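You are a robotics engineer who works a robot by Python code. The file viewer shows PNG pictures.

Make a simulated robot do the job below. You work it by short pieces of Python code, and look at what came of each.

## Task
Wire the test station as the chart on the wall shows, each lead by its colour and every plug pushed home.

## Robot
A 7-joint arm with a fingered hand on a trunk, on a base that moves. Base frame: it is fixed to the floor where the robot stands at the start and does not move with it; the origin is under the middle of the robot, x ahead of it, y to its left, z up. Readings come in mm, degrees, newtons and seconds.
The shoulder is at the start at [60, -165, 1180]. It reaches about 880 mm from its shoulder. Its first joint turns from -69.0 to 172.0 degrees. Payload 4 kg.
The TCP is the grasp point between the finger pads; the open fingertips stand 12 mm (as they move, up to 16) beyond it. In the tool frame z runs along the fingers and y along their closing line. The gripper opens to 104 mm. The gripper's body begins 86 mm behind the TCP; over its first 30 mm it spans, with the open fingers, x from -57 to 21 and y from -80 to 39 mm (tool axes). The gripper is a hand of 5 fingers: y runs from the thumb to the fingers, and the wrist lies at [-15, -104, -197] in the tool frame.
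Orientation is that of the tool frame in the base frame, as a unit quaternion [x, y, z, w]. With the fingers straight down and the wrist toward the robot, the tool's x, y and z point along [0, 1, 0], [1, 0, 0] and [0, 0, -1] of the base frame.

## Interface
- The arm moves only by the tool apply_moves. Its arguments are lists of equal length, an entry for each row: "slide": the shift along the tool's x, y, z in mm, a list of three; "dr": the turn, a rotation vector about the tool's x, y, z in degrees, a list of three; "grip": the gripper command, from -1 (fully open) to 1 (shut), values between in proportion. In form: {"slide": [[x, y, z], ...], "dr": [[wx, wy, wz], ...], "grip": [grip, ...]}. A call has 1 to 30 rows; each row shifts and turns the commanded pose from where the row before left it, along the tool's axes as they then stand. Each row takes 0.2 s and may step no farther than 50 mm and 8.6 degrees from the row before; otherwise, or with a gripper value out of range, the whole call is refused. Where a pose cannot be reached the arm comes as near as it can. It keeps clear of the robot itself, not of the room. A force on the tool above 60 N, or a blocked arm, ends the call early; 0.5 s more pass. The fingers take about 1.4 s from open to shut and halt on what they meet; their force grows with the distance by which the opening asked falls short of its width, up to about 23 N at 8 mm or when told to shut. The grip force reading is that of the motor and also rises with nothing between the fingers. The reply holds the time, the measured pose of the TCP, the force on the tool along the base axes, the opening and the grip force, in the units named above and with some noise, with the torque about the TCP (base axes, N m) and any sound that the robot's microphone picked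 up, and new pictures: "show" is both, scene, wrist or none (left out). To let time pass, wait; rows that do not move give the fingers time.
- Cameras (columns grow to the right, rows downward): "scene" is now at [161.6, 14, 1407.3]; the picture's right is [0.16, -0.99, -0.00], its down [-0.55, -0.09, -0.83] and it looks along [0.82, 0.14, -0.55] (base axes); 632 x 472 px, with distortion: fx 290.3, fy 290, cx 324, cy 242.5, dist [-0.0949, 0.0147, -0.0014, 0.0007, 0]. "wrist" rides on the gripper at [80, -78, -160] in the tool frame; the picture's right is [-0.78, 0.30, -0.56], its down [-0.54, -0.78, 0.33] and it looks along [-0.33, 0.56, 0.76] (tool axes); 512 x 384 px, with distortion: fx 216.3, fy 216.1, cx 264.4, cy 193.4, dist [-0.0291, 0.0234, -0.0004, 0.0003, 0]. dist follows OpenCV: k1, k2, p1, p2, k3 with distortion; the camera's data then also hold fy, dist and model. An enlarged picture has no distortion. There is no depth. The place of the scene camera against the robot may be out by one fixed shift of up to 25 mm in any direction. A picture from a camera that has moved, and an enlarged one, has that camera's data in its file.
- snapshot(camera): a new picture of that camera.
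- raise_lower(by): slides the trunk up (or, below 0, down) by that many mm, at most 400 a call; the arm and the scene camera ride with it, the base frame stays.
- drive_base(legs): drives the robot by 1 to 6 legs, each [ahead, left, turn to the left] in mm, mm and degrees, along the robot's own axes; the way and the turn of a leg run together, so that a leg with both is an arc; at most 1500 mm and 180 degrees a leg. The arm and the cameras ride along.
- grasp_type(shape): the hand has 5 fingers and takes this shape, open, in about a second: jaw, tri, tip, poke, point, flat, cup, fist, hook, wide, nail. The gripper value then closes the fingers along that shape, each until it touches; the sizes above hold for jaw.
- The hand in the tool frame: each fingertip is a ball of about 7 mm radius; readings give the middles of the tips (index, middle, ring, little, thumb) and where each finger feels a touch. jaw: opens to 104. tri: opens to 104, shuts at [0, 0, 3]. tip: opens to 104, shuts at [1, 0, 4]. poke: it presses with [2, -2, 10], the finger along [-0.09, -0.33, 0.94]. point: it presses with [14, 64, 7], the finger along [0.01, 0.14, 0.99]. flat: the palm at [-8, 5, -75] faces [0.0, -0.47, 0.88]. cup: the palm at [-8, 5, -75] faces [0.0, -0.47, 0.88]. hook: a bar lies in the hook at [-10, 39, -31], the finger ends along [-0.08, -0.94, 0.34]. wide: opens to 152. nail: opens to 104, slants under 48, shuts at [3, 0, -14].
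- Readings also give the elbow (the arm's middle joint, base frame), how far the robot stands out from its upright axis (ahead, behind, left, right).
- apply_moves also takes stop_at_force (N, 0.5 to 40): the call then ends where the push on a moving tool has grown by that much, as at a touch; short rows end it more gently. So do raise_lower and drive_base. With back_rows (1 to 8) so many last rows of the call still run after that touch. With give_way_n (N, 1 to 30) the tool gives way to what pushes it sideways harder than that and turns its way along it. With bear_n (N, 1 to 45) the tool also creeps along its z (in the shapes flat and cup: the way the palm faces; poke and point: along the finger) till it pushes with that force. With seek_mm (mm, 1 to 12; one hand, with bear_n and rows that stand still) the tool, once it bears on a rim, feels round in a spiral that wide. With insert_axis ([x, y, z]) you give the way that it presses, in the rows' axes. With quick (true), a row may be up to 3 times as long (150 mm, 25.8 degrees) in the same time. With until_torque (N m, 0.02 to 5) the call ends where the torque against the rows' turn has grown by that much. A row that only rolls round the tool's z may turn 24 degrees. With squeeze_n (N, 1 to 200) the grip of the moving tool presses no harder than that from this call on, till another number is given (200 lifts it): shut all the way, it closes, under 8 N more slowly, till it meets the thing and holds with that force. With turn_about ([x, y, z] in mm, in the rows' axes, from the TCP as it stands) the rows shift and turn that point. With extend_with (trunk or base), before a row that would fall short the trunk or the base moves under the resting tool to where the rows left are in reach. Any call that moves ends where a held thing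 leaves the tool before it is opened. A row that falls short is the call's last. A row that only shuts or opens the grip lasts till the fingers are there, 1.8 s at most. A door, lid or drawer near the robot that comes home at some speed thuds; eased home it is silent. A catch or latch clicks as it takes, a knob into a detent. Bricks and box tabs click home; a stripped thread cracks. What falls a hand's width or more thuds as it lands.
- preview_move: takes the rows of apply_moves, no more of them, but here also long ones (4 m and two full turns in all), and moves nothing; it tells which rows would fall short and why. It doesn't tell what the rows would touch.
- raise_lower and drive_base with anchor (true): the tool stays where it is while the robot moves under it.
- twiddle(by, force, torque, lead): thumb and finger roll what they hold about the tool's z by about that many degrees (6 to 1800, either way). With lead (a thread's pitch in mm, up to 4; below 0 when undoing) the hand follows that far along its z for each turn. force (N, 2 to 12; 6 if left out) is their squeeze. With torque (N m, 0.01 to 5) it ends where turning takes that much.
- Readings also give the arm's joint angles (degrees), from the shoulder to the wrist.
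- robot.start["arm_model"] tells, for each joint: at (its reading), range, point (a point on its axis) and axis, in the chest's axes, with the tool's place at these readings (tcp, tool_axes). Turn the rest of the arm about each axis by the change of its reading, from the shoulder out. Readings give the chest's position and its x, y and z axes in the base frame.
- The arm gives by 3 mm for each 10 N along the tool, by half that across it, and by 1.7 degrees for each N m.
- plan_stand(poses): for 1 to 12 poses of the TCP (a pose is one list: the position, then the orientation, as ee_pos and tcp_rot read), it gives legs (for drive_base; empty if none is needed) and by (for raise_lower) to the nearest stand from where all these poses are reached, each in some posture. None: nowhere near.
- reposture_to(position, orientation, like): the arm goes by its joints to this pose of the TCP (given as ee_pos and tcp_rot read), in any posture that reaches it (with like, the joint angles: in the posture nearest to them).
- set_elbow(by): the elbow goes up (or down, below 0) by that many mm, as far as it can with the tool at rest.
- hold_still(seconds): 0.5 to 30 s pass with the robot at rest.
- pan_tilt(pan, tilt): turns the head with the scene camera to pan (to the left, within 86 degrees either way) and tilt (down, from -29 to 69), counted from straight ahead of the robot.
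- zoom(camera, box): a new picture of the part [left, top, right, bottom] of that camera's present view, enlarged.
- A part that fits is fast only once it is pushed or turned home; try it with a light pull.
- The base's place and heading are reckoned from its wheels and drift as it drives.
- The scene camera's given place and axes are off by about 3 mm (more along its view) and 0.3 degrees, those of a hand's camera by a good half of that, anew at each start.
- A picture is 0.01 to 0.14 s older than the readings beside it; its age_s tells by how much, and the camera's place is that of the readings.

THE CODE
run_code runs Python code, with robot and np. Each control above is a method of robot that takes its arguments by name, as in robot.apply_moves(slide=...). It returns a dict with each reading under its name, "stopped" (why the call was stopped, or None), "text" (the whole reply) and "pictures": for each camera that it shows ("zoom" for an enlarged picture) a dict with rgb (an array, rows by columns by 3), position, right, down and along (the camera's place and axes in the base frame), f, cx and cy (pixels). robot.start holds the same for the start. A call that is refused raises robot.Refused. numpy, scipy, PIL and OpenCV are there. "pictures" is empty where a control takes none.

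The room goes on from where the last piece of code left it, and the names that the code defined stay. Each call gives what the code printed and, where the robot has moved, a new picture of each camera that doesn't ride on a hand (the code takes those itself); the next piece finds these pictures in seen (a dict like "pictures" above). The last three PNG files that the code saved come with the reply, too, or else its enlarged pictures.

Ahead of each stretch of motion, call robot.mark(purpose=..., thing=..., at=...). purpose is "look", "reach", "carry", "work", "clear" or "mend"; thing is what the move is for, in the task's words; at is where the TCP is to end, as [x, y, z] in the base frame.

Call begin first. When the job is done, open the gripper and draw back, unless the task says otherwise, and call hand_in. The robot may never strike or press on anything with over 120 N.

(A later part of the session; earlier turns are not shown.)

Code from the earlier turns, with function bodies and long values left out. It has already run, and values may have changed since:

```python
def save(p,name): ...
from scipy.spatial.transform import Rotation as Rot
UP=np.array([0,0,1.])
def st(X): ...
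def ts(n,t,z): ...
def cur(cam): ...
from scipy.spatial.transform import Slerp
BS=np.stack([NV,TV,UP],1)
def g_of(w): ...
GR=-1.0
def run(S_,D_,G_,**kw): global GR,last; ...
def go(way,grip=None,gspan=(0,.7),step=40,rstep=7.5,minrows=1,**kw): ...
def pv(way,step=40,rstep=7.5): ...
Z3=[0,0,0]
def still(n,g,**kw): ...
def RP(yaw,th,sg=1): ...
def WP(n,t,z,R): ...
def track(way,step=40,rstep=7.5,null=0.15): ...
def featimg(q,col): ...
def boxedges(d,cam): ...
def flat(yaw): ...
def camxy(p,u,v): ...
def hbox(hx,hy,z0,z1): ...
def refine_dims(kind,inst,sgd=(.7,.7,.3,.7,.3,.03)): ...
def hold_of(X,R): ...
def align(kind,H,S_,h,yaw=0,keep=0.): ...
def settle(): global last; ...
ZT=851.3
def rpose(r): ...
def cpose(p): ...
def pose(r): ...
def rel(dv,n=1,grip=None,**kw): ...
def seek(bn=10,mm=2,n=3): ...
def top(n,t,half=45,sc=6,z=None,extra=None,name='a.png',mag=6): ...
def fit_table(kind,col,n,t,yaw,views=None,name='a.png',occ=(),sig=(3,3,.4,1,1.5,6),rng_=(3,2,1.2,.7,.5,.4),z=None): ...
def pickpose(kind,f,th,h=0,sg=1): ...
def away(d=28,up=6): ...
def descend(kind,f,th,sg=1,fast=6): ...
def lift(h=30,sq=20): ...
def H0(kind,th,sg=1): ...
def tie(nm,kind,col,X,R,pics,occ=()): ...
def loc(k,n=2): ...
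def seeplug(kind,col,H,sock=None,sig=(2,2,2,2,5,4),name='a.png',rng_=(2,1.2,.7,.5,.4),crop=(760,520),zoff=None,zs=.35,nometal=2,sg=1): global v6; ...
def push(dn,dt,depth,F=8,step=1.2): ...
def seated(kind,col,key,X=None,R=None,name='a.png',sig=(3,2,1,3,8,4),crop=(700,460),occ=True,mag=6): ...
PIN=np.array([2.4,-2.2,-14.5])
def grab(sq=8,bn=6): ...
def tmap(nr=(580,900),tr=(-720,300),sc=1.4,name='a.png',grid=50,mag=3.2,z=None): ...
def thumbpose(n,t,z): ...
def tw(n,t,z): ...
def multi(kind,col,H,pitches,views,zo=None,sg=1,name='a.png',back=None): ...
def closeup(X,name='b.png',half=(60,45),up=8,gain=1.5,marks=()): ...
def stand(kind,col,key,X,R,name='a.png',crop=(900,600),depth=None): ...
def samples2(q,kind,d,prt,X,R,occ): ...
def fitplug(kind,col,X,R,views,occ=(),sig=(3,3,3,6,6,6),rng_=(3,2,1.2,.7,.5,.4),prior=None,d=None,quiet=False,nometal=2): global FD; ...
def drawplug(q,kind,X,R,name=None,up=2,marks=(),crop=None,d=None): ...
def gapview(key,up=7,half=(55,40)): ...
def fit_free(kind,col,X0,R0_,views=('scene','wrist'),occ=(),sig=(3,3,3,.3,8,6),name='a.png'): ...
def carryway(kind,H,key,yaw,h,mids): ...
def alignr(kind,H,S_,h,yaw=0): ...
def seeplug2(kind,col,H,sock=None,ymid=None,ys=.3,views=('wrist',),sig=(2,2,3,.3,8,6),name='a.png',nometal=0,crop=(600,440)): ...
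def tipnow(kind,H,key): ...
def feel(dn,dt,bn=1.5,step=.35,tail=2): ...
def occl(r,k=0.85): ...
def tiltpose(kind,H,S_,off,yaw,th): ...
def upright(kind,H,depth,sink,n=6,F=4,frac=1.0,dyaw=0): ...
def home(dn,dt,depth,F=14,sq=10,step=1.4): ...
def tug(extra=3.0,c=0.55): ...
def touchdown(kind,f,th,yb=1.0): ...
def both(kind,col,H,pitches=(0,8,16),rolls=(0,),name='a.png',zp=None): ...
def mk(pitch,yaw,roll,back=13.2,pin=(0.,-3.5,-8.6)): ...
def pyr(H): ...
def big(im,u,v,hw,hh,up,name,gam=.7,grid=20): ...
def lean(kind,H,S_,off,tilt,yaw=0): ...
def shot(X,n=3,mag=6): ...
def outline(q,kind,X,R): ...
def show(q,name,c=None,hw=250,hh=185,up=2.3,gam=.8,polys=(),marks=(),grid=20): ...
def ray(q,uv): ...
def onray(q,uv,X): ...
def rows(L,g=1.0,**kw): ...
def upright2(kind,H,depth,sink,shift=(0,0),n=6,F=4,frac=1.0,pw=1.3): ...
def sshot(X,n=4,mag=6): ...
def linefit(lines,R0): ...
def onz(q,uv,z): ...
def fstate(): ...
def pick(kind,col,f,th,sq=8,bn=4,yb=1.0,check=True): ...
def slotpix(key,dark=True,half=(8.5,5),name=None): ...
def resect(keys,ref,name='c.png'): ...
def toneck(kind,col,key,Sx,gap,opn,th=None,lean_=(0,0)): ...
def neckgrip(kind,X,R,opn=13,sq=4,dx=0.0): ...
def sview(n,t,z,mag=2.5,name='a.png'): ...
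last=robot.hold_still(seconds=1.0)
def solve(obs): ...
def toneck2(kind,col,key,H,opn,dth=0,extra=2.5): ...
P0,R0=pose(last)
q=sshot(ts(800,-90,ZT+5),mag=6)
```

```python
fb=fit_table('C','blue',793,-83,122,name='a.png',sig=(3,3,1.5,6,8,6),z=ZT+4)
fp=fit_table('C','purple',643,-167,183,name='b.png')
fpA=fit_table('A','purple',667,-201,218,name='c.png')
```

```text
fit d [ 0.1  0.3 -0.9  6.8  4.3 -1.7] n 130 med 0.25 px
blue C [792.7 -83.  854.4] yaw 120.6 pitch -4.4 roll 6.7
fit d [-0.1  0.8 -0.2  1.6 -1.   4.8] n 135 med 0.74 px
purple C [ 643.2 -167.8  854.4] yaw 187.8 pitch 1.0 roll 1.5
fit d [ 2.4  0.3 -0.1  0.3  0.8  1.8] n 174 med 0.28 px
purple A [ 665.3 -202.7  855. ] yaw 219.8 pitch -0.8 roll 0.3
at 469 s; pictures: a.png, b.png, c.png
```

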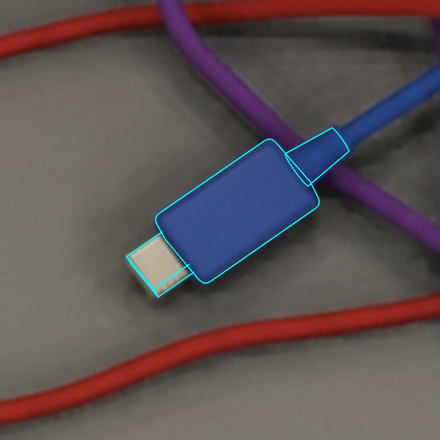

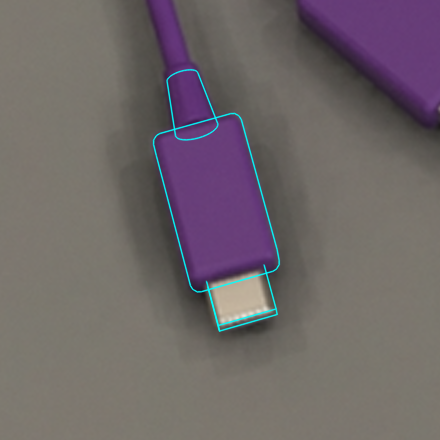

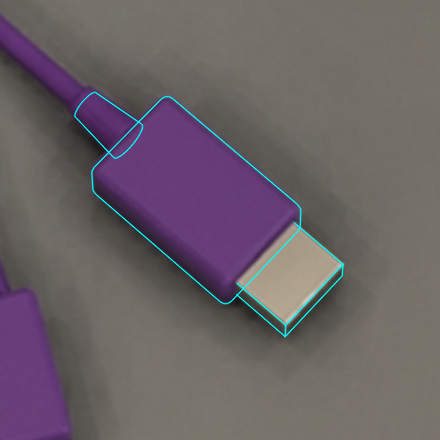

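```python
w1=away(30,8)
wh=pickpose('C',fb,5,22)
mid=(ts(835,-190,935),Slerp([0,1],Rot.from_matrix([w1[1],wh[1]]))(.45).as_matrix())
way=[w1,mid,wh]
track(way); pv(way)
wp=pickpose('C',fb,5,0); print('thumb joint at',st(wp[0]+wp[1]@[3,-39,-14]))
```

```text
0 [ 921. -241.  929.] [ 11.  58. -34. 114.  14. -16. -37.] e0 0 wr [ 743. -347. 1013.] el [ 525. -580. 1046.]
3 [ 863. -227.  936.] [  1.  53. -25. 127.  13. -33. -28.] e0 0 wr [ 688. -319. 1042.] el [ 494. -573. 1022.]
6 [ 840. -197.  935.] [  7.  42. -25. 131.  16. -57. -16.] e0 0 wr [ 683. -272. 1076.] el [ 509. -522.  977.]
9 [ 819. -161.  923.] [ 12.  31. -26. 129.  17. -75.  -2.] e0 0 wr [ 692. -230. 1093.] el [ 529. -463.  946.]
12 [ 805. -116.  885.] [ 15.  22. -28. 121.  18. -82.  14.] e0 0 wr [ 715. -191. 1076.] el [ 538. -414.  929.]
14 [802. -95. 866.] [ 17.  21. -30. 116.  20. -82.  22.] e0 0 wr [ 728. -175. 1061.] el [ 544. -401.  927.]
14 rows: every row is in reach
fingertips at the last pose, as now bent (base frame): [[800.0, 140.0, 880.0], [807.0, 123.0, 923.0], [818.0, 110.0, 930.0], [825.0, 100.0, 933.0], [789.0, 128.0, 881.0]]
thumb joint at [ 767.6 -112.8  858.2]
at 469 s; pictures: scene
```

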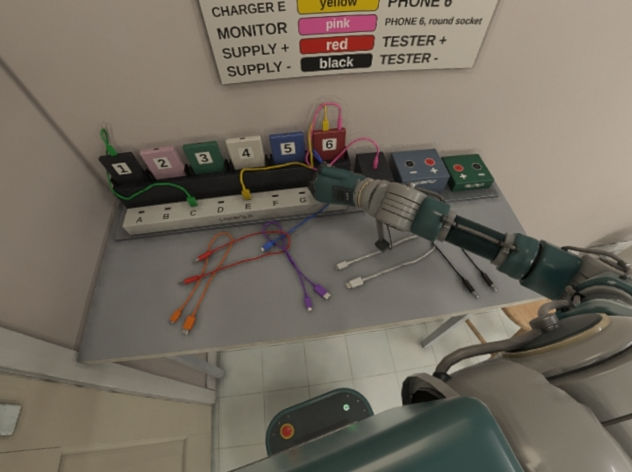

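```python
print([ (j['range']) for j in robot.start['arm_model']['joints']] if 'joints' in robot.start['arm_model'] else robot.start['arm_model'])
robot.mark(purpose='clear',thing='blue big plug in H',at=w1[0].tolist())
run([Z3],[Z3],[g_of(22)])
robot.mark(purpose='reach',thing='blue small plug caught in the other leads',at=wh[0].tolist())
go(way,grip=g_of(20),step=32); settle()
Xc,Rc_=fit_free('C','blue',ts(fb[0],fb[1],854.4),flat(fb[2]),occ=occl(last),sig=(3,3,2,6,8,6))
save(cur('wrist'),'b.png')
```

```text
{'at': [89.4, 49.13, -45.47, 114.06, -107.15, 111.72, -127.9], 'range': [[-66.0, 170.0], [-23.0, 147.0], [-147.0, 147.0], [2.0, 144.0], [-164.0, 164.0], [-115.0, 115.0], [-172.0, 172.0]], 'point': [[57.2, -91.7, 0.3], [57.2, -161.7, 0.5], [123.9, -238.8, 0.2], [290.6, -409.4, 13.3], [330.6, -344.0, 84.1], [380.8, -183.9, 222.6], [414.0, -184.1, 178.8]], 'axis': [[0.0, -1.0, 0.0028], [-0.0081, -0.0028, -1.0], [0.6543, -0.7562, -0.0032], [-0.5245, -0.4569, 0.7184], [0.2307, 0.736, 0.6364], [-0.6284, 0.6121, -0.4801], [0.6048, -0.0037, -0.7963]], 'slides': [False, False, False, False, False, False, False], 'tcp': [486.0, -169.8, 25.7], 'tool_axes': [[0.0, 1.0, -0.0046], [1.0, 0.0, 0.0038], [0.0038, -0.0046, -1.0]]}
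t 471.2 tcp [ 922.4 -240.7  927.8] F [ 0.1 -0.2 -0.6] w 22.0 ff 0.1 q [11, 57, -34, 114, 14, -17, -36] stopped None
   | mean force: [0.1, 0.04, -0.61]
   | joints allow a turn about the tool's z of: [90.0, -200.0]
t 474.5 tcp [801.1 -94.9 865.5] F [ 0.3 -0.7 -1.3] w 21.0 ff 0.0 q [13, 13, -23, 117, 16, -84, 14] stopped None
   | joints allow a turn about the tool's z of: [70.0, -210.0]
   rows 14 err [-0.9 -0.4 -0.4] [ 0.1  0.1 -0. ]
fit d [  1.7   1.    1.5 -18.7  11.7  -1.9] n 181 med 0.32 px
blue C [791.  -82.1 855.9] yaw 116.7 pitch -11.2 roll -18.5
at 475 s; pictures: scene, a.png, b.png
```

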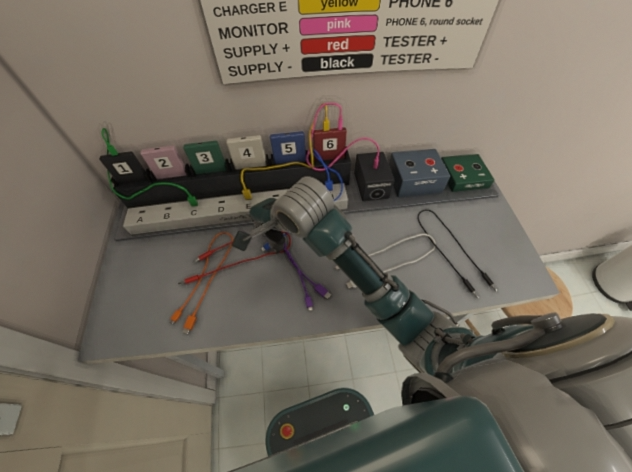

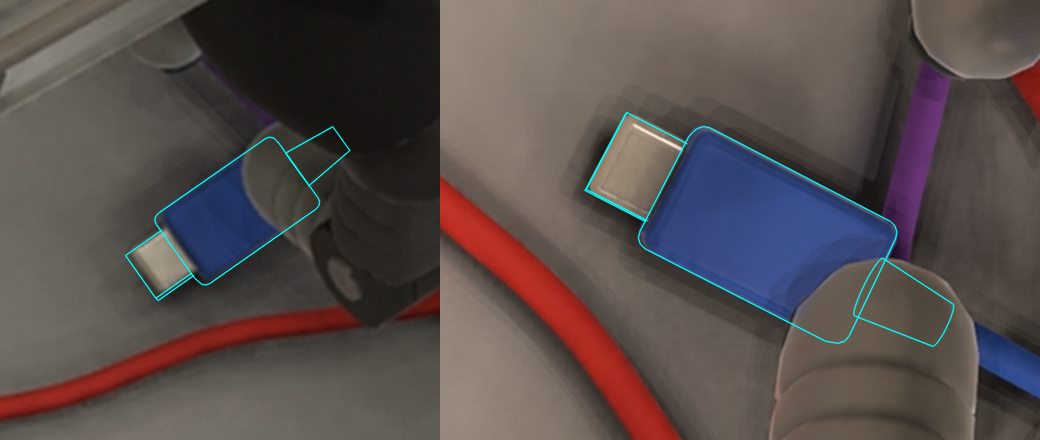

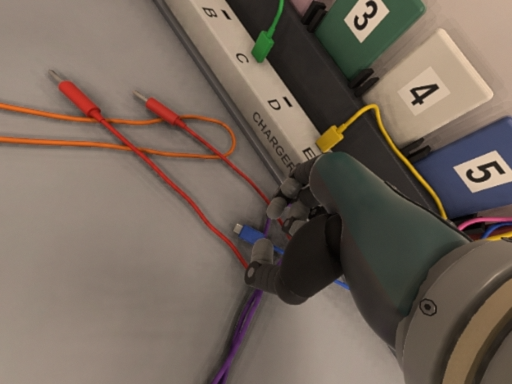

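```python
c=st(Xc-Rc_[:,0]*10.5); print(c)
w=WP(c[0],c[1],ZT+7.3+7,RP(117,5)); w=(w[0]+w[1][:,1]*1.0,w[1])
robot.mark(purpose='reach',thing='blue small plug',at=(w[0]-UP*6).tolist())
go([w],step=10)
rows([(0,0,-1.5)]*4,g=GR,stop_at_force=2)
print(last.get('touch'),st(pose(last)[0]+pose(last)[1]@PIN))
still(2,1.0,squeeze_n=6); settle(); fstate()
q=shot(Xc,mag=4); show(q,'a.png',grid=0)
```

```text
[795.6 -91.3 858. ]
t 475.7 tcp [798.  -90.5 851.5] F [-0.  -0.4  0.3] w 21.0 ff 0.0 q [11, 13, -25, 116, 12, -82, 18] stopped None
   | joints allow a turn about the tool's z of: [60.0, -220.0]
   rows 2 err [-0.9  0.3  0.6] [ 0.1  0.1 -0.1]
t 476.8 tcp [797.9 -91.3 845.2] F [-0.1 -0.1  0.6] w 20.6 ff 0.1 q [10, 13, -25, 115, 12, -81, 18] stopped None
   | joints allow a turn about the tool's z of: [60.0, -220.0]
None [795.5 -91.4 859.9]
t 478.3 tcp [797.9 -91.7 846.4] F [ 0.1 -0.5  2.3] w 7.6 ff 6.3 q [10, 13, -25, 115, 12, -81, 18] stopped None
   | mean force: [-0.11, -0.28, 1.51]
   | touch: [[3.5, 4.9, -13.4], -, -, -, [4.9, -9.3, -9.5]]
   | joints allow a turn about the tool's z of: [60.0, -220.0]
['mean force: [-0.6, -0.95, 3.62]'] touch [[4.7, 5.4, -12.1], [4.1, -9.0, -9.0]] tips [3.2, 10.3, -14.0] [2.6, -13.9, -15.1] w 7.7 ff 5.6
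at 479 s; pictures: scene, a.png
```

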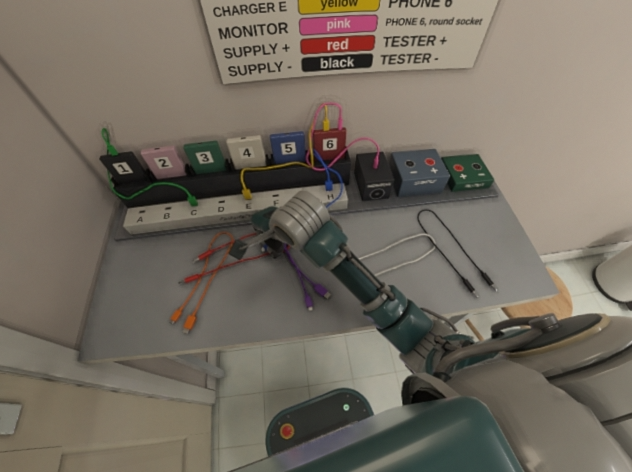

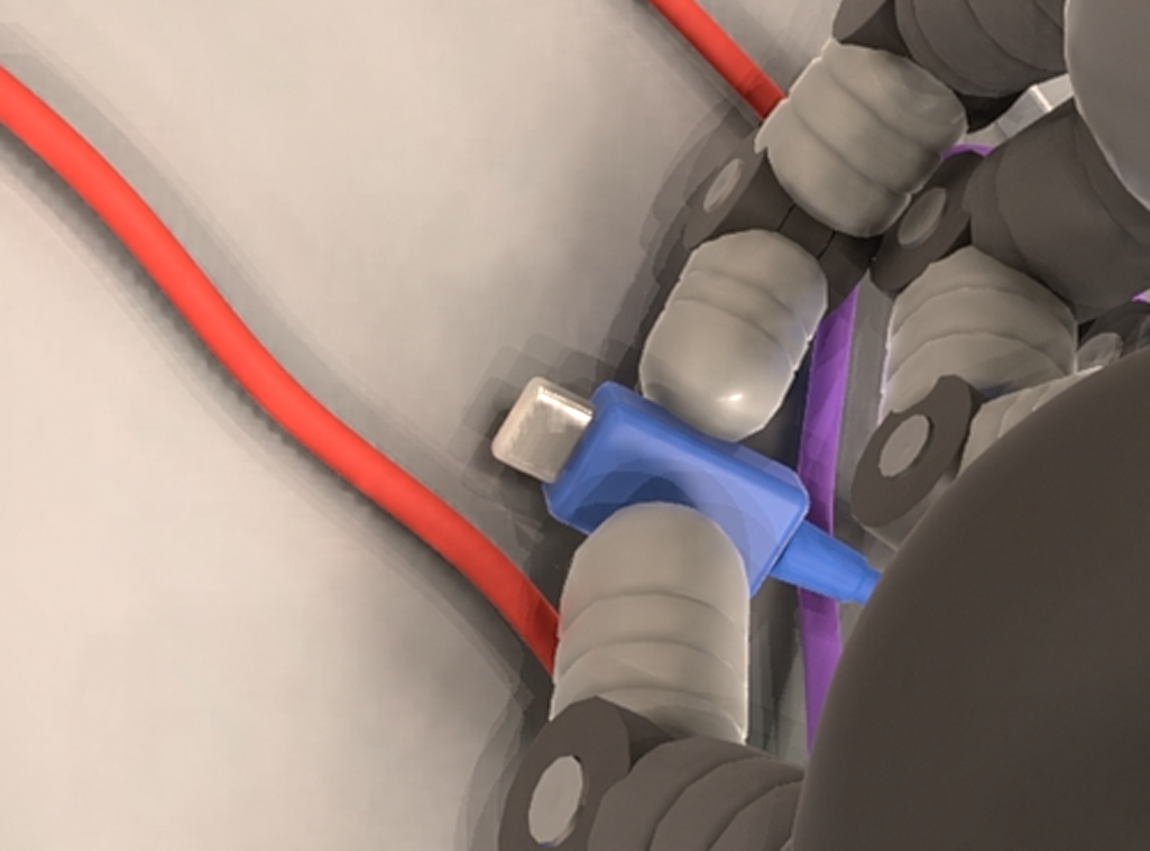

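```python
P0,R0=pose(last)
robot.mark(purpose='mend',thing='shift blue small plug back off the purple strand',at=(P0+BS@np.array([15,-27,7])).tolist())
rows([(0,0,4),(1,-2,4),(4,-7,2),(5,-9,0),(4,-7,0),(1,-2,-1)],squeeze_n=6); settle(); fstate()
q=shot(pose(last)[0]+UP*8,mag=3); show(q,'a.png',grid=0)
q=sshot(ts(805,-110,ZT+8),mag=6); show(q,'b.png',grid=0)
```

```text
t 480.5 tcp [ 812.9 -116.7  852.6] F [0.7 0.1 0.9] w 6.5 ff 6.2 q [11, 16, -22, 116, 16, -82, 16] stopped None
   | touch: [[3.9, 3.6, -12.0], -, -, -, [2.9, -9.0, -7.8]]
   | joints allow a turn about the tool's z of: [80.0, -210.0]
['mean force: [0.04, 0.07, 0.1]'] touch [[3.0, 3.9, -11.9], [2.8, -9.5, -8.4]] tips [3.2, 10.3, -14.0] [2.6, -13.9, -15.1] w 6.4 ff 5.9
at 481 s; pictures: scene, a.png, b.png
```

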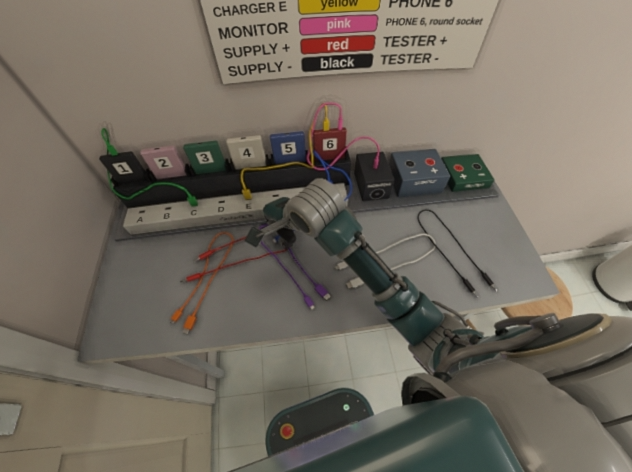

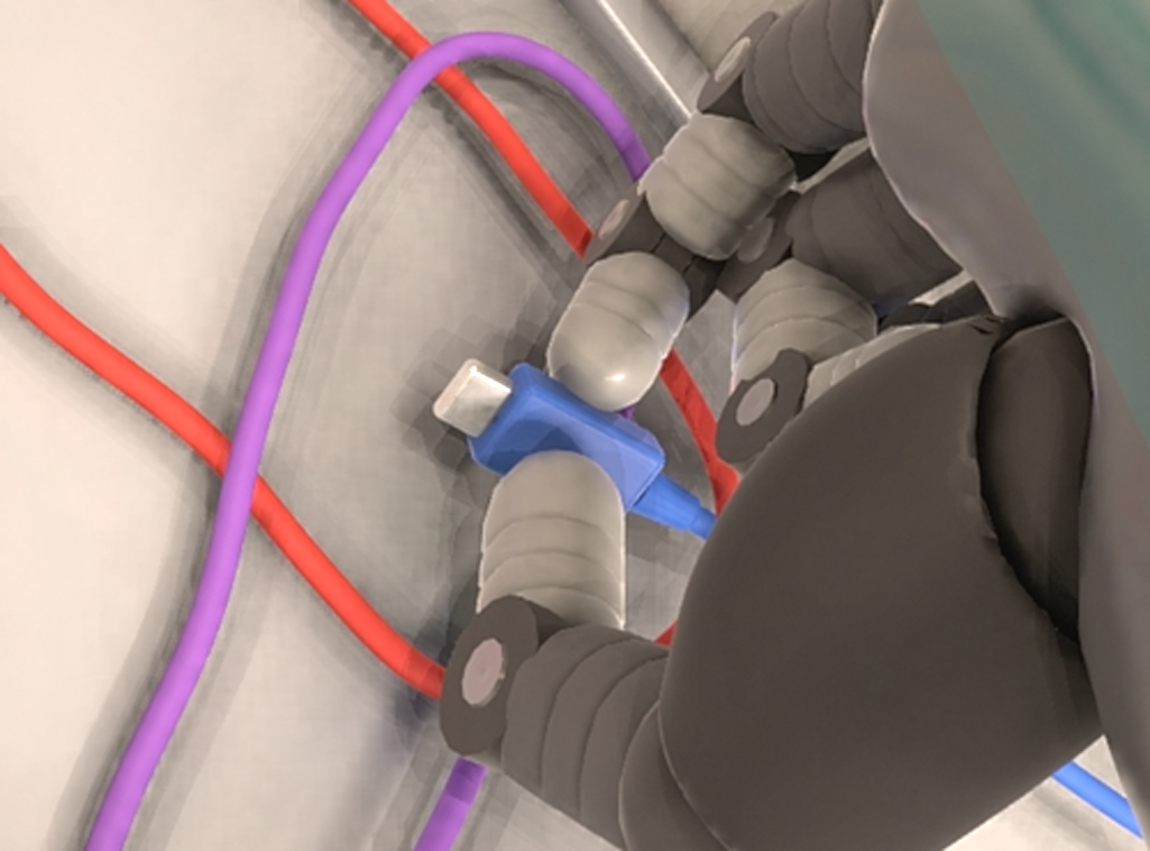

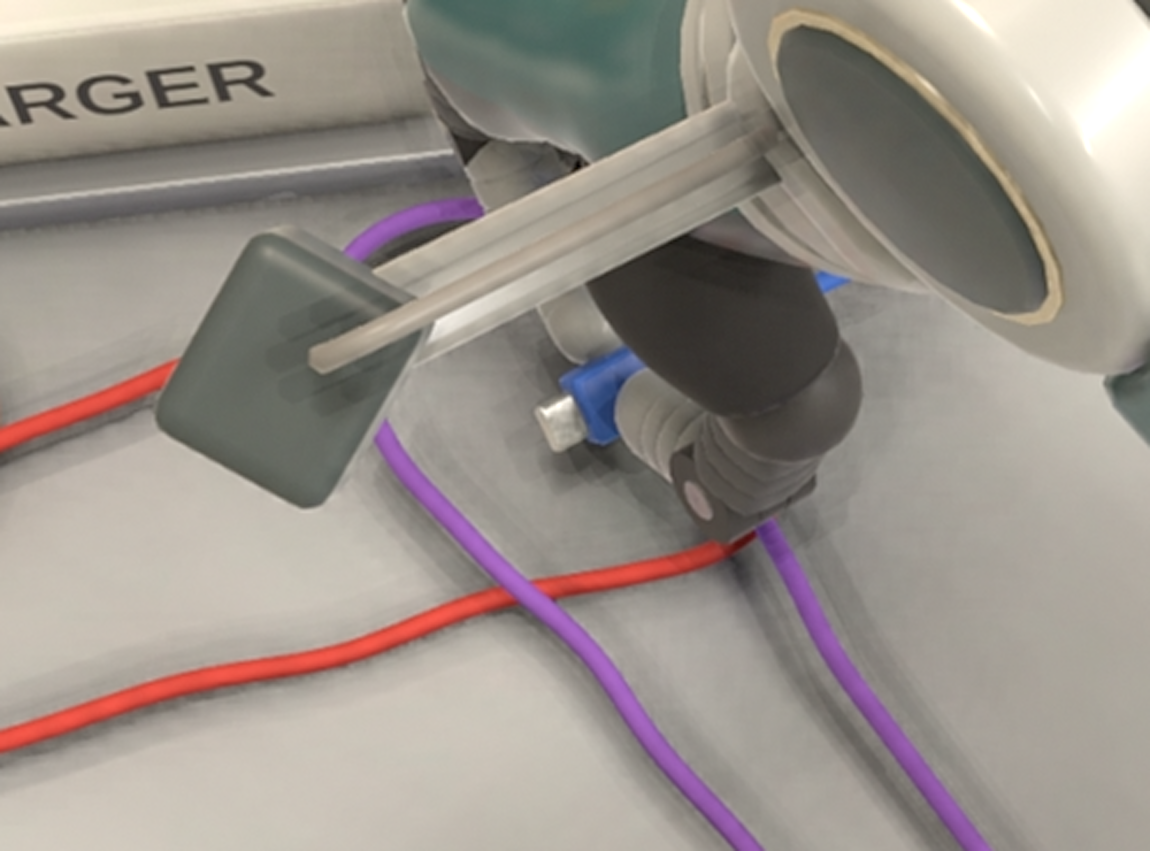

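```python
fp=fit_table('C','purple',643,-167,185,name='a.png',sig=(3,3,1.5,25,2,6),z=ZT+4.5)
q=sshot(ts(660,-175,ZT+4),mag=6); show(q,'b.png',grid=0)
P0,R0=pose(last)
wh=pickpose('C',fp,20,22)
way=[(P0+UP*22,R0),(ts(720,-150,895),Slerp([0,1],Rot.from_matrix([R0,wh[1]]))(.6).as_matrix()),wh]
track(way); pv(way)
```

```text
fit d [-1.4  4.4 -0.6 14.  -0.2 18.8] n 134 med 0.39 px
purple C [ 644.8 -171.3  855.2] yaw 203.6 pitch 2.5 roll 13.6
0 [ 813. -117.  852.] [ 12.  17. -23. 115.  17. -81.  17.] e0 0 wr [ 735. -194. 1047.] el [ 517. -389.  916.]
3 [ 799. -123.  886.] [ 19.  27. -26. 116.  38. -82.  11.] e0 0 wr [ 754. -219. 1083.] el [ 559. -435.  948.]
6 [ 749. -141.  894.] [ 23.  39. -31. 117.  63. -78.  -5.] e0 0 wr [ 760. -249. 1089.] el [ 575. -492.  989.]
9 [ 702. -155.  892.] [ 28.  45. -40. 115.  82. -79. -24.] e0 0 wr [ 768. -253. 1082.] el [ 592. -513. 1020.]
12 [ 661. -164.  871.] [ 34.  45. -52. 111.  93. -83. -42.] e0 0 wr [ 771. -233. 1052.] el [ 610. -509. 1032.]
13 [ 654. -165.  866.] [ 36.  45. -55. 110.  94. -83. -44.] e0 0 wr [ 770. -228. 1046.] el [ 615. -508. 1036.]
13 rows: every row is in reach
fingertips at the last pose, as now bent (base frame): [[670.0, 33.0, 882.0], [697.0, 41.0, 920.0], [713.0, 51.0, 921.0], [724.0, 58.0, 921.0], [685.0, 16.0, 883.0]]
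at 481 s; pictures: scene, a.png, b.png
```

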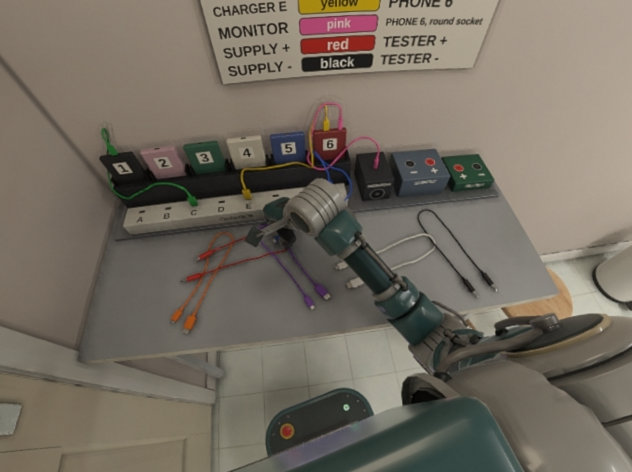

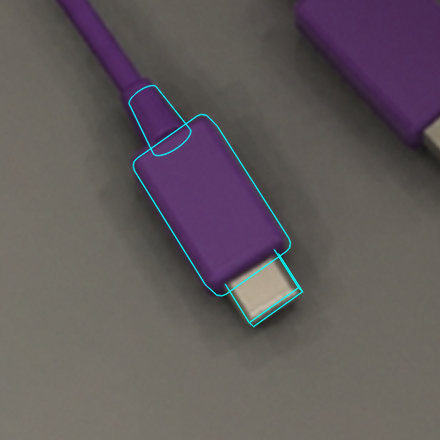

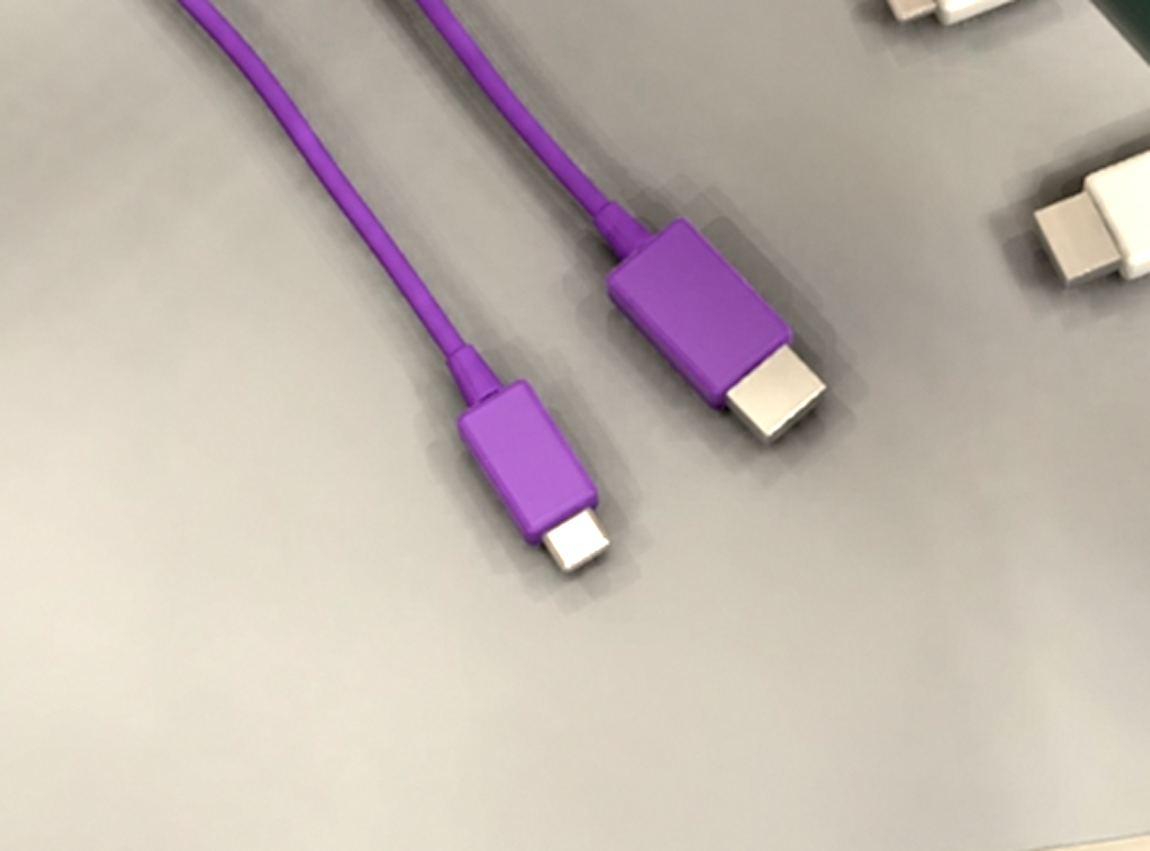

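```python
robot.mark(purpose='clear',thing='blue small plug',at=(P0+UP*22).tolist())
Rr=rpose(last)[1]
run([Rr.T@(-UP*2),Z3],[Z3]*2,[1,g_of(17)])
ax=flat(fp[2])[:,0]
wh=pickpose('C',fp,20,16); wh=(wh[0]+ax*26,wh[1])
way=[(P0+UP*22,R0),(ts(715,-152,895),Slerp([0,1],Rot.from_matrix([R0,wh[1]]))(.6).as_matrix()),wh]
robot.mark(purpose='reach',thing='purple small plug',at=wh[0].tolist())
go(way,grip=g_of(21),gspan=(.3,.8),step=32); settle()
Xc,Rc_=fit_free('C','purple',ts(fp[0],fp[1],854.6),flat(fp[2]),occ=occl(last),sig=(3,3,1,10,3,6))
save(cur('wrist'),'b.png')
```

```text
t 482.3 tcp [ 814.3 -117.2  851.9] F [ 0.7 -0.4 -0.1] w 18.4 ff 0.0 q [11, 16, -22, 115, 16, -82, 16] stopped None
   | joints allow a turn about the tool's z of: [70.0, -210.0]
t 485.8 tcp [ 628.3 -173.5  861.1] F [0.4 0.5 0. ] w 20.8 ff 0.0 q [17, 36, -32, 115, 82, -98, -43] stopped None
   | joints allow a turn about the tool's z of: [100.0, -160.0]
   rows 13 err [-1.8  1.8  1. ] [-0.3 -0.1 -0.5]
fit d [-1.7  0.  -0.1  9.   5.8 -1. ] n 106 med 0.40 px
purple C [ 646.4 -170.6  854.5] yaw 203.1 pitch -5.9 roll 8.9
at 486 s; pictures: scene, a.png, b.png
```

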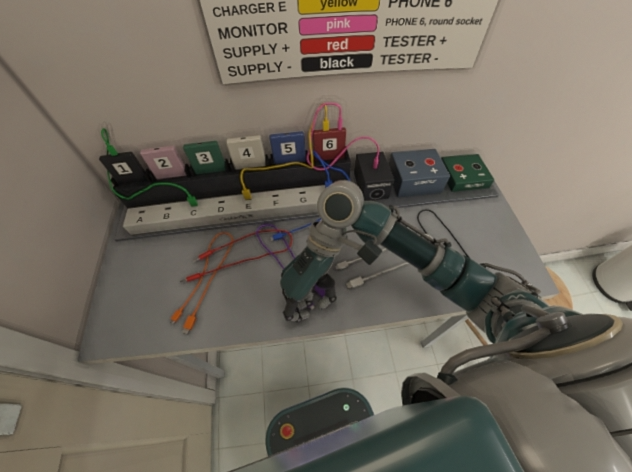

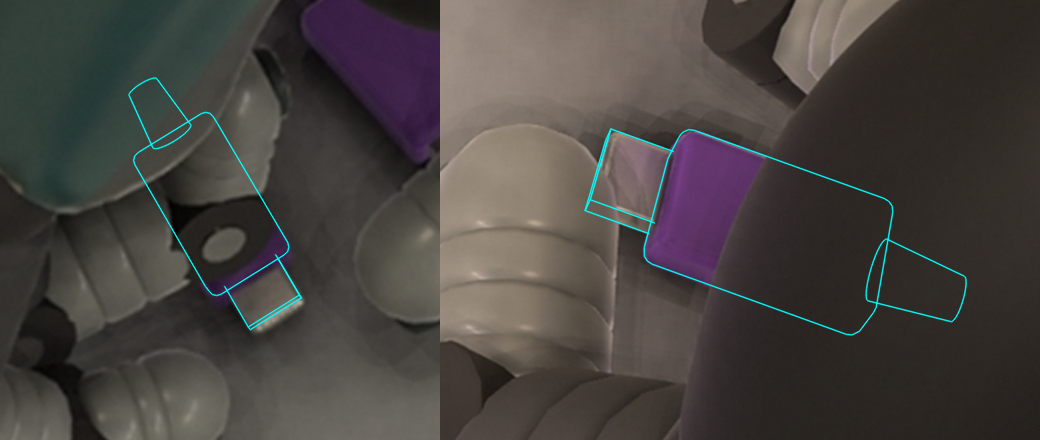

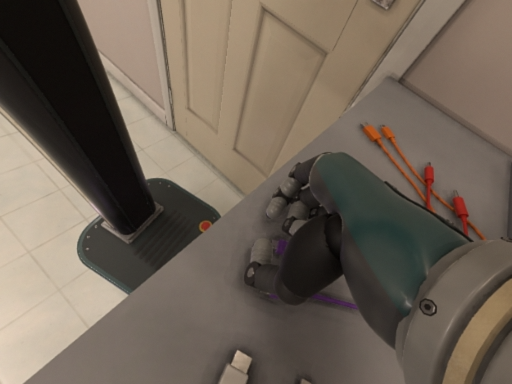

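```python
fp=(645.3,-171.0,203.5); ax=flat(fp[2])[:,0]
w=pickpose('C',fp,20,2.0); w=(w[0]+w[1][:,1]*1.0,w[1])
robot.mark(purpose='reach',thing='purple small plug',at=w[0].tolist())
go([(w[0]+ax*29+UP*3,w[1]),(w[0]+ax*23,w[1]),w],step=8,stop_at_force=4)
print(last.get('touch'),st(pose(last)[0]+pose(last)[1]@PIN))
q=shot(ts(655,-170,ZT+4),mag=3); show(q,'a.png',grid=0)
q=sshot(ts(665,-180,ZT+8),mag=6); show(q,'b.png',grid=0)
```

```text
t 488.5 tcp [ 653.5 -164.6  846.1] F [-1.1  0.   1.8] w 20.8 ff 0.0 q [20, 33, -34, 108, 81, -98, -47] stopped None
   | touch: [-, -, -, -, [-3.3, -30.5, -11.7]]
   | joints allow a turn about the tool's z of: [110.0, -150.0]
   rows 6 err [-0.5 -0.9 -0.1] [0.3 0.1 0.2]
[None, None, None, None, [-3.3, -30.5, -11.7]] [ 656.8 -165.7  860.5]
at 489 s; pictures: scene, a.png, b.png
```

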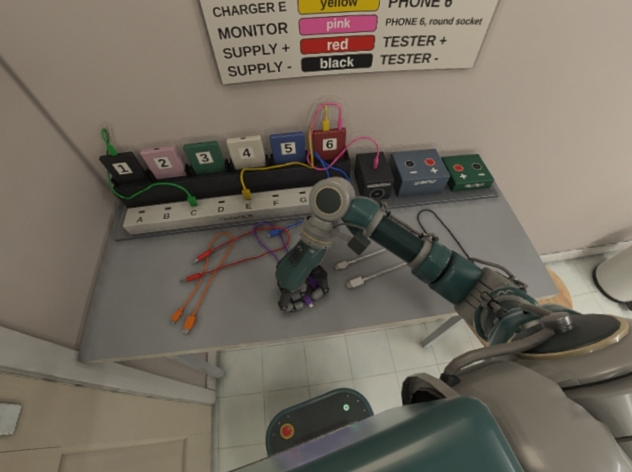

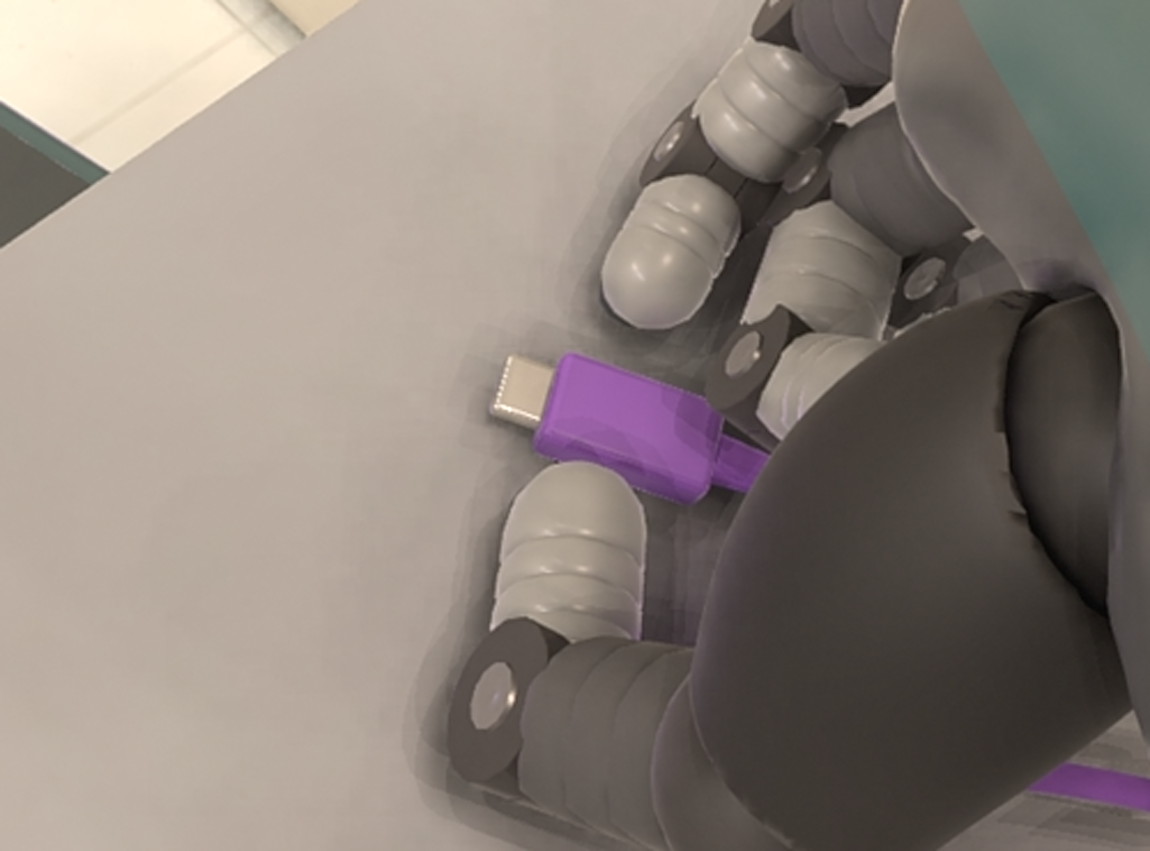

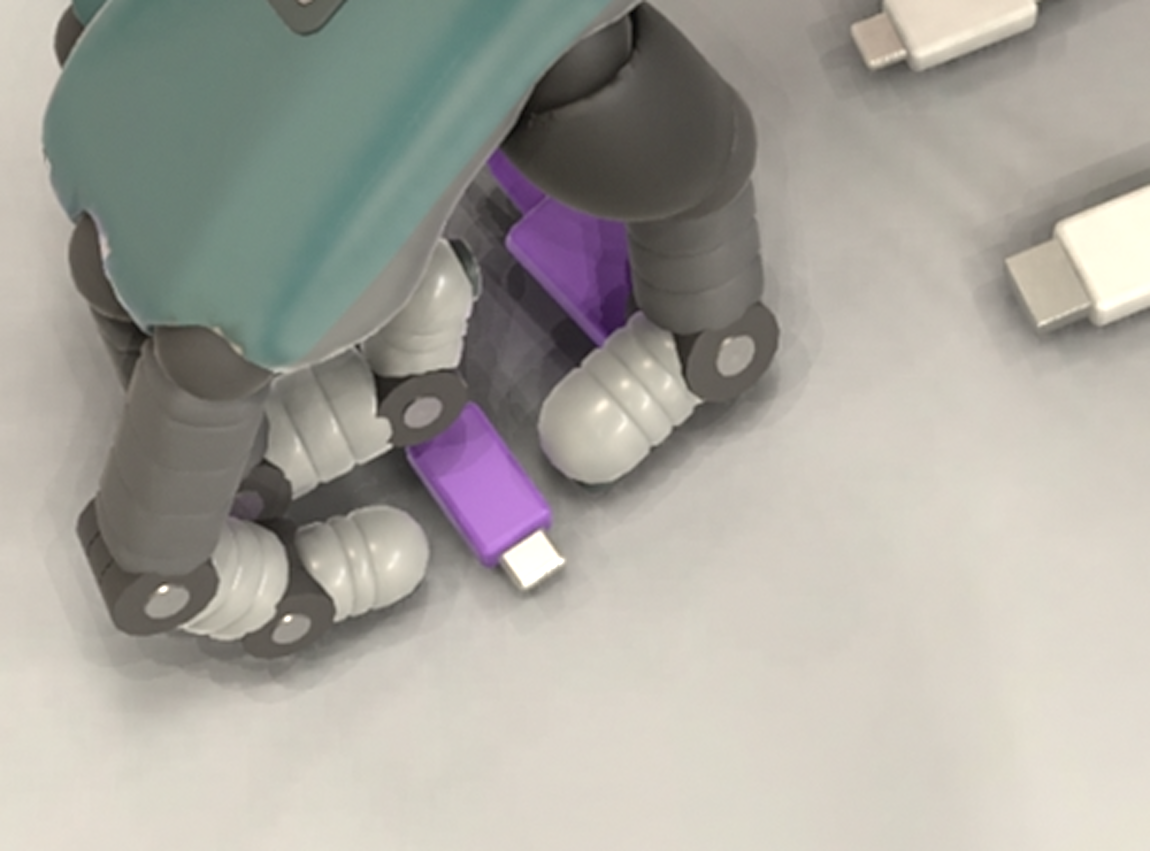

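```python
settle(); fstate()
Xc,Rc_=fit_free('C','purple',ts(fp[0],fp[1],854.55),flat(fp[2]),views=('wrist',),occ=occl(last),sig=(3,3,.3,3,1,6))
P0,R0=pose(last); pin=P0+R0@PIN
print('pin in plug frame',Rc_.T@(pin-Xc),'tips',[Rc_.T@(P0+R0@np.array(last['fingertips'][i])-Xc) for i in (0,4)])
```

```text
['mean force: [-0.46, -0.76, 1.57]'] touch [[-4.1, -31.0, -12.2]] tips [3.8, 17.9, -14.3] [2.0, -18.5, -15.2] w 21.1 ff 0.0
fit d [-5.1  1.2  0.2  5.   1.1  2.9] n 97 med 0.64 px
purple C [ 650.5 -170.   854.8] yaw 206.4 pitch -1.0 roll 5.0
pin in plug frame [-7.5 -0.4  5.8] tips [array([ -7.1, -20.4,   8. ]), array([-7.3, 15.9,  4.8])]
at 490 s; pictures: scene, a.png
```

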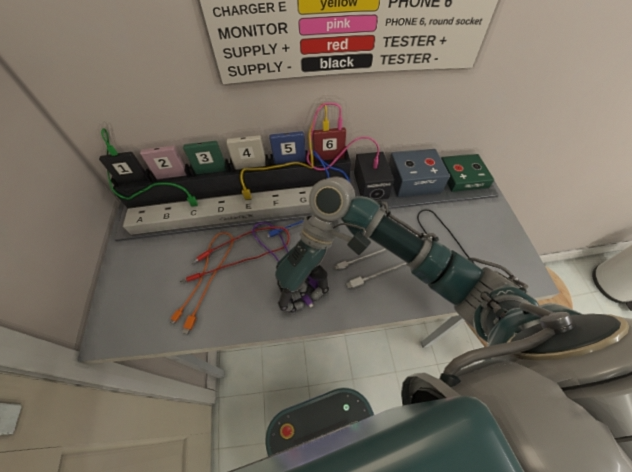

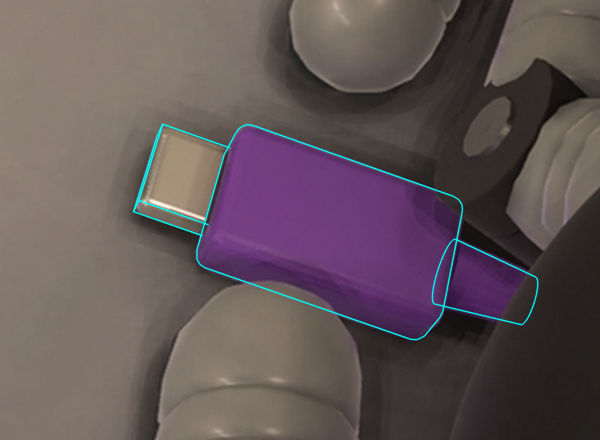

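```python
a_=BS.T@flat(205)[:,0]
rows([-a_*3.8,-a_*3.8,-a_*3.4,a_*2.8+[0,0,-.6]],g=GR); settle(); fstate()
Xc,Rc_=fit_free('C','purple',Xc-flat(205)[:,0]*2,flat(205),views=('wrist',),occ=occl(last),sig=(3,3,.3,3,1,6))
P0,R0=pose(last); pin=P0+R0@PIN
print('pin in plug frame',Rc_.T@(pin-Xc),'tips',[Rc_.T@(P0+R0@np.array(last['fingertips'][i])-Xc) for i in (0,4)])
q=sshot(ts(665,-180,ZT+8),mag=6); show(q,'b.png',grid=0)
```

```text
t 490.8 tcp [ 660.4 -161.   844.7] F [-0.3  0.4  0.9] w 21.2 ff 0.1 q [21, 32, -34, 107, 81, -99, -48] stopped None
   | touch: [-, -, -, -, [-3.3, -32.9, -11.9]]
   | joints allow a turn about the tool's z of: [110.0, -150.0]
['mean force: [-0.51, -0.02, 0.45]'] touch [[-3.3, -33.9, -12.0]] tips [3.8, 17.9, -14.3] [2.3, -19.5, -15.0] w 21.3 ff 0.0
fit d [ 1.5 -0.3 -0.1  7.3  0.   2.2] n 119 med 0.57 px
purple C [ 650.8 -169.5  854.7] yaw 207.2 pitch 0.1 roll 7.3
pin in plug frame [-14.9  -0.2   4.7] tips [array([-14.8, -20.1,   7.7]), array([-14.1,  17. ,   2.9])]
at 491 s; pictures: scene, a.png, b.png
```

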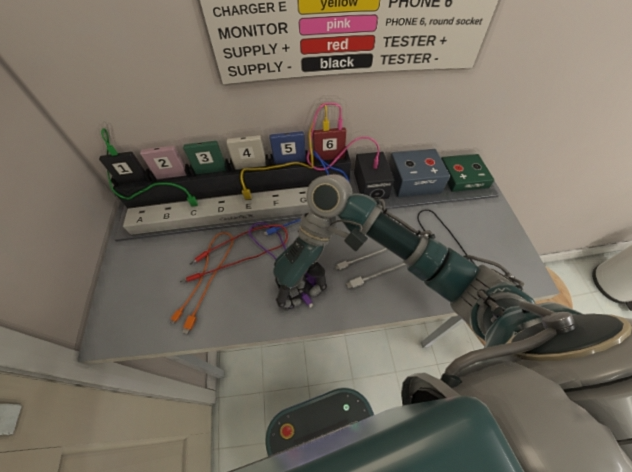

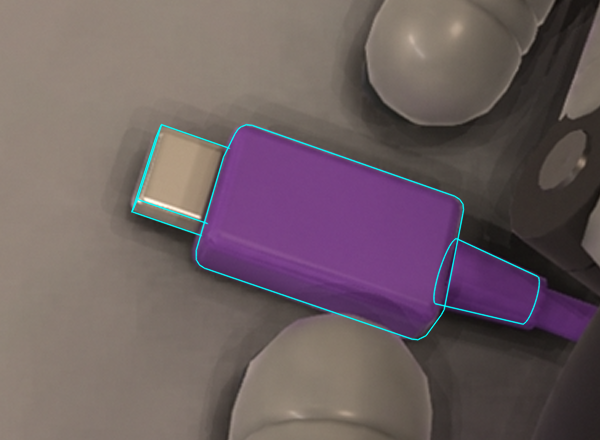

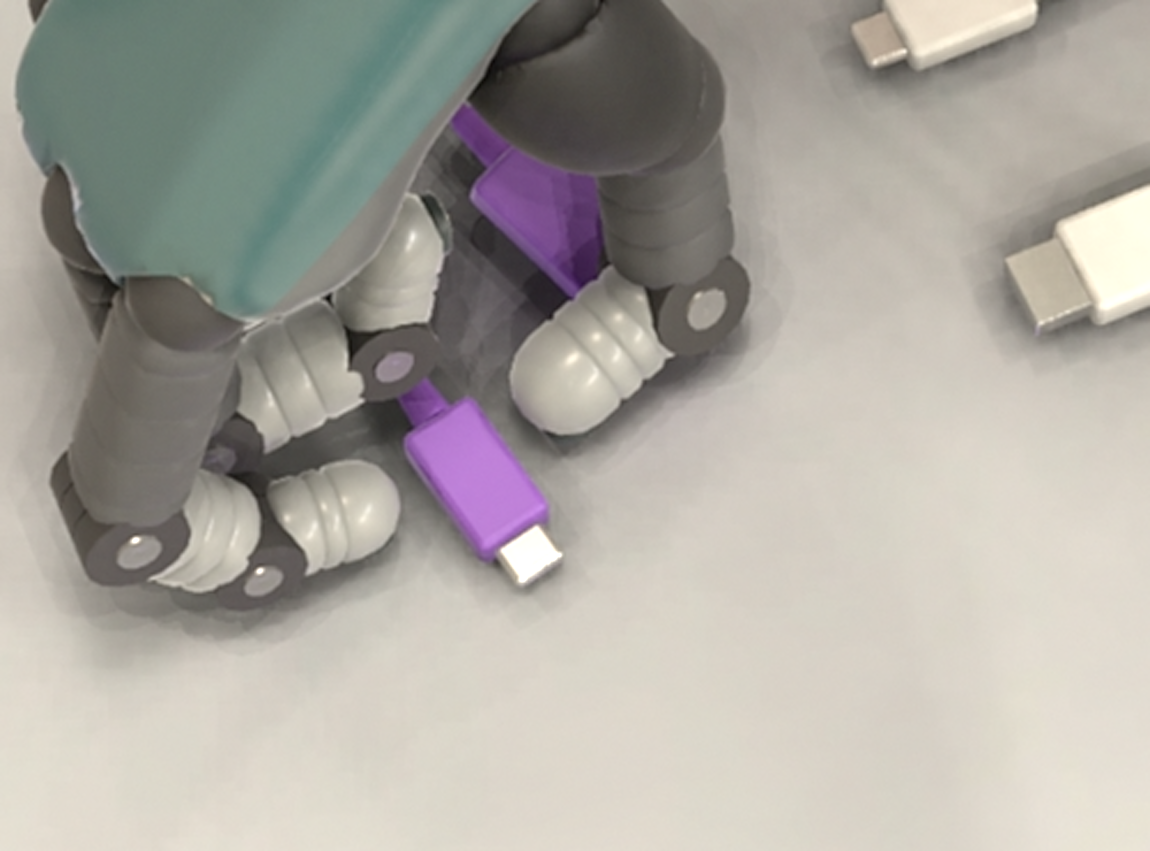

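```python
rows([a_*2.0+[0,0,-.8]],g=GR)
grab(7,4); settle(); fstate()
q=shot(Xc,mag=5); show(q,'a.png',grid=0)
```

```text
t 492.0 tcp [ 660.6 -162.   845. ] F [ 0.6 -0.2  3.7] w 21.0 ff 0.0 q [20, 33, -34, 107, 81, -98, -48] stopped None
   | touch: [-, -, -, -, [-3.9, -32.4, -12.3]]
   | joints allow a turn about the tool's z of: [110.0, -150.0]
t 494.3 tcp [ 660.7 -162.9  843.1] F [ 0.1 -0.4  3.8] w 8.3 ff 7.1 q [20, 32, -34, 107, 81, -98, -48] stopped None
   | mean force: [-0.26, -0.76, 3.74]
   | touch: [[0.2, 5.6, -10.3], -, -, -, [1.9, -7.6, -12.3]]
   | joints allow a turn about the tool's z of: [110.0, -150.0]
[[3.5, 10.5, -14.4], [-8.7, -2.8, -57.3], [-24.6, -5.7, -63.4], [-36.4, -5.5, -69.1], [2.9, -12.9, -16.7]]
['mean force: [-0.16, -0.61, 3.53]'] touch [[-0.7, 5.5, -10.6], [2.2, -8.0, -12.5]] tips [3.5, 10.5, -14.4] [2.9, -12.9, -16.7] w 8.3 ff 7.7
at 495 s; pictures: scene, a.png
```

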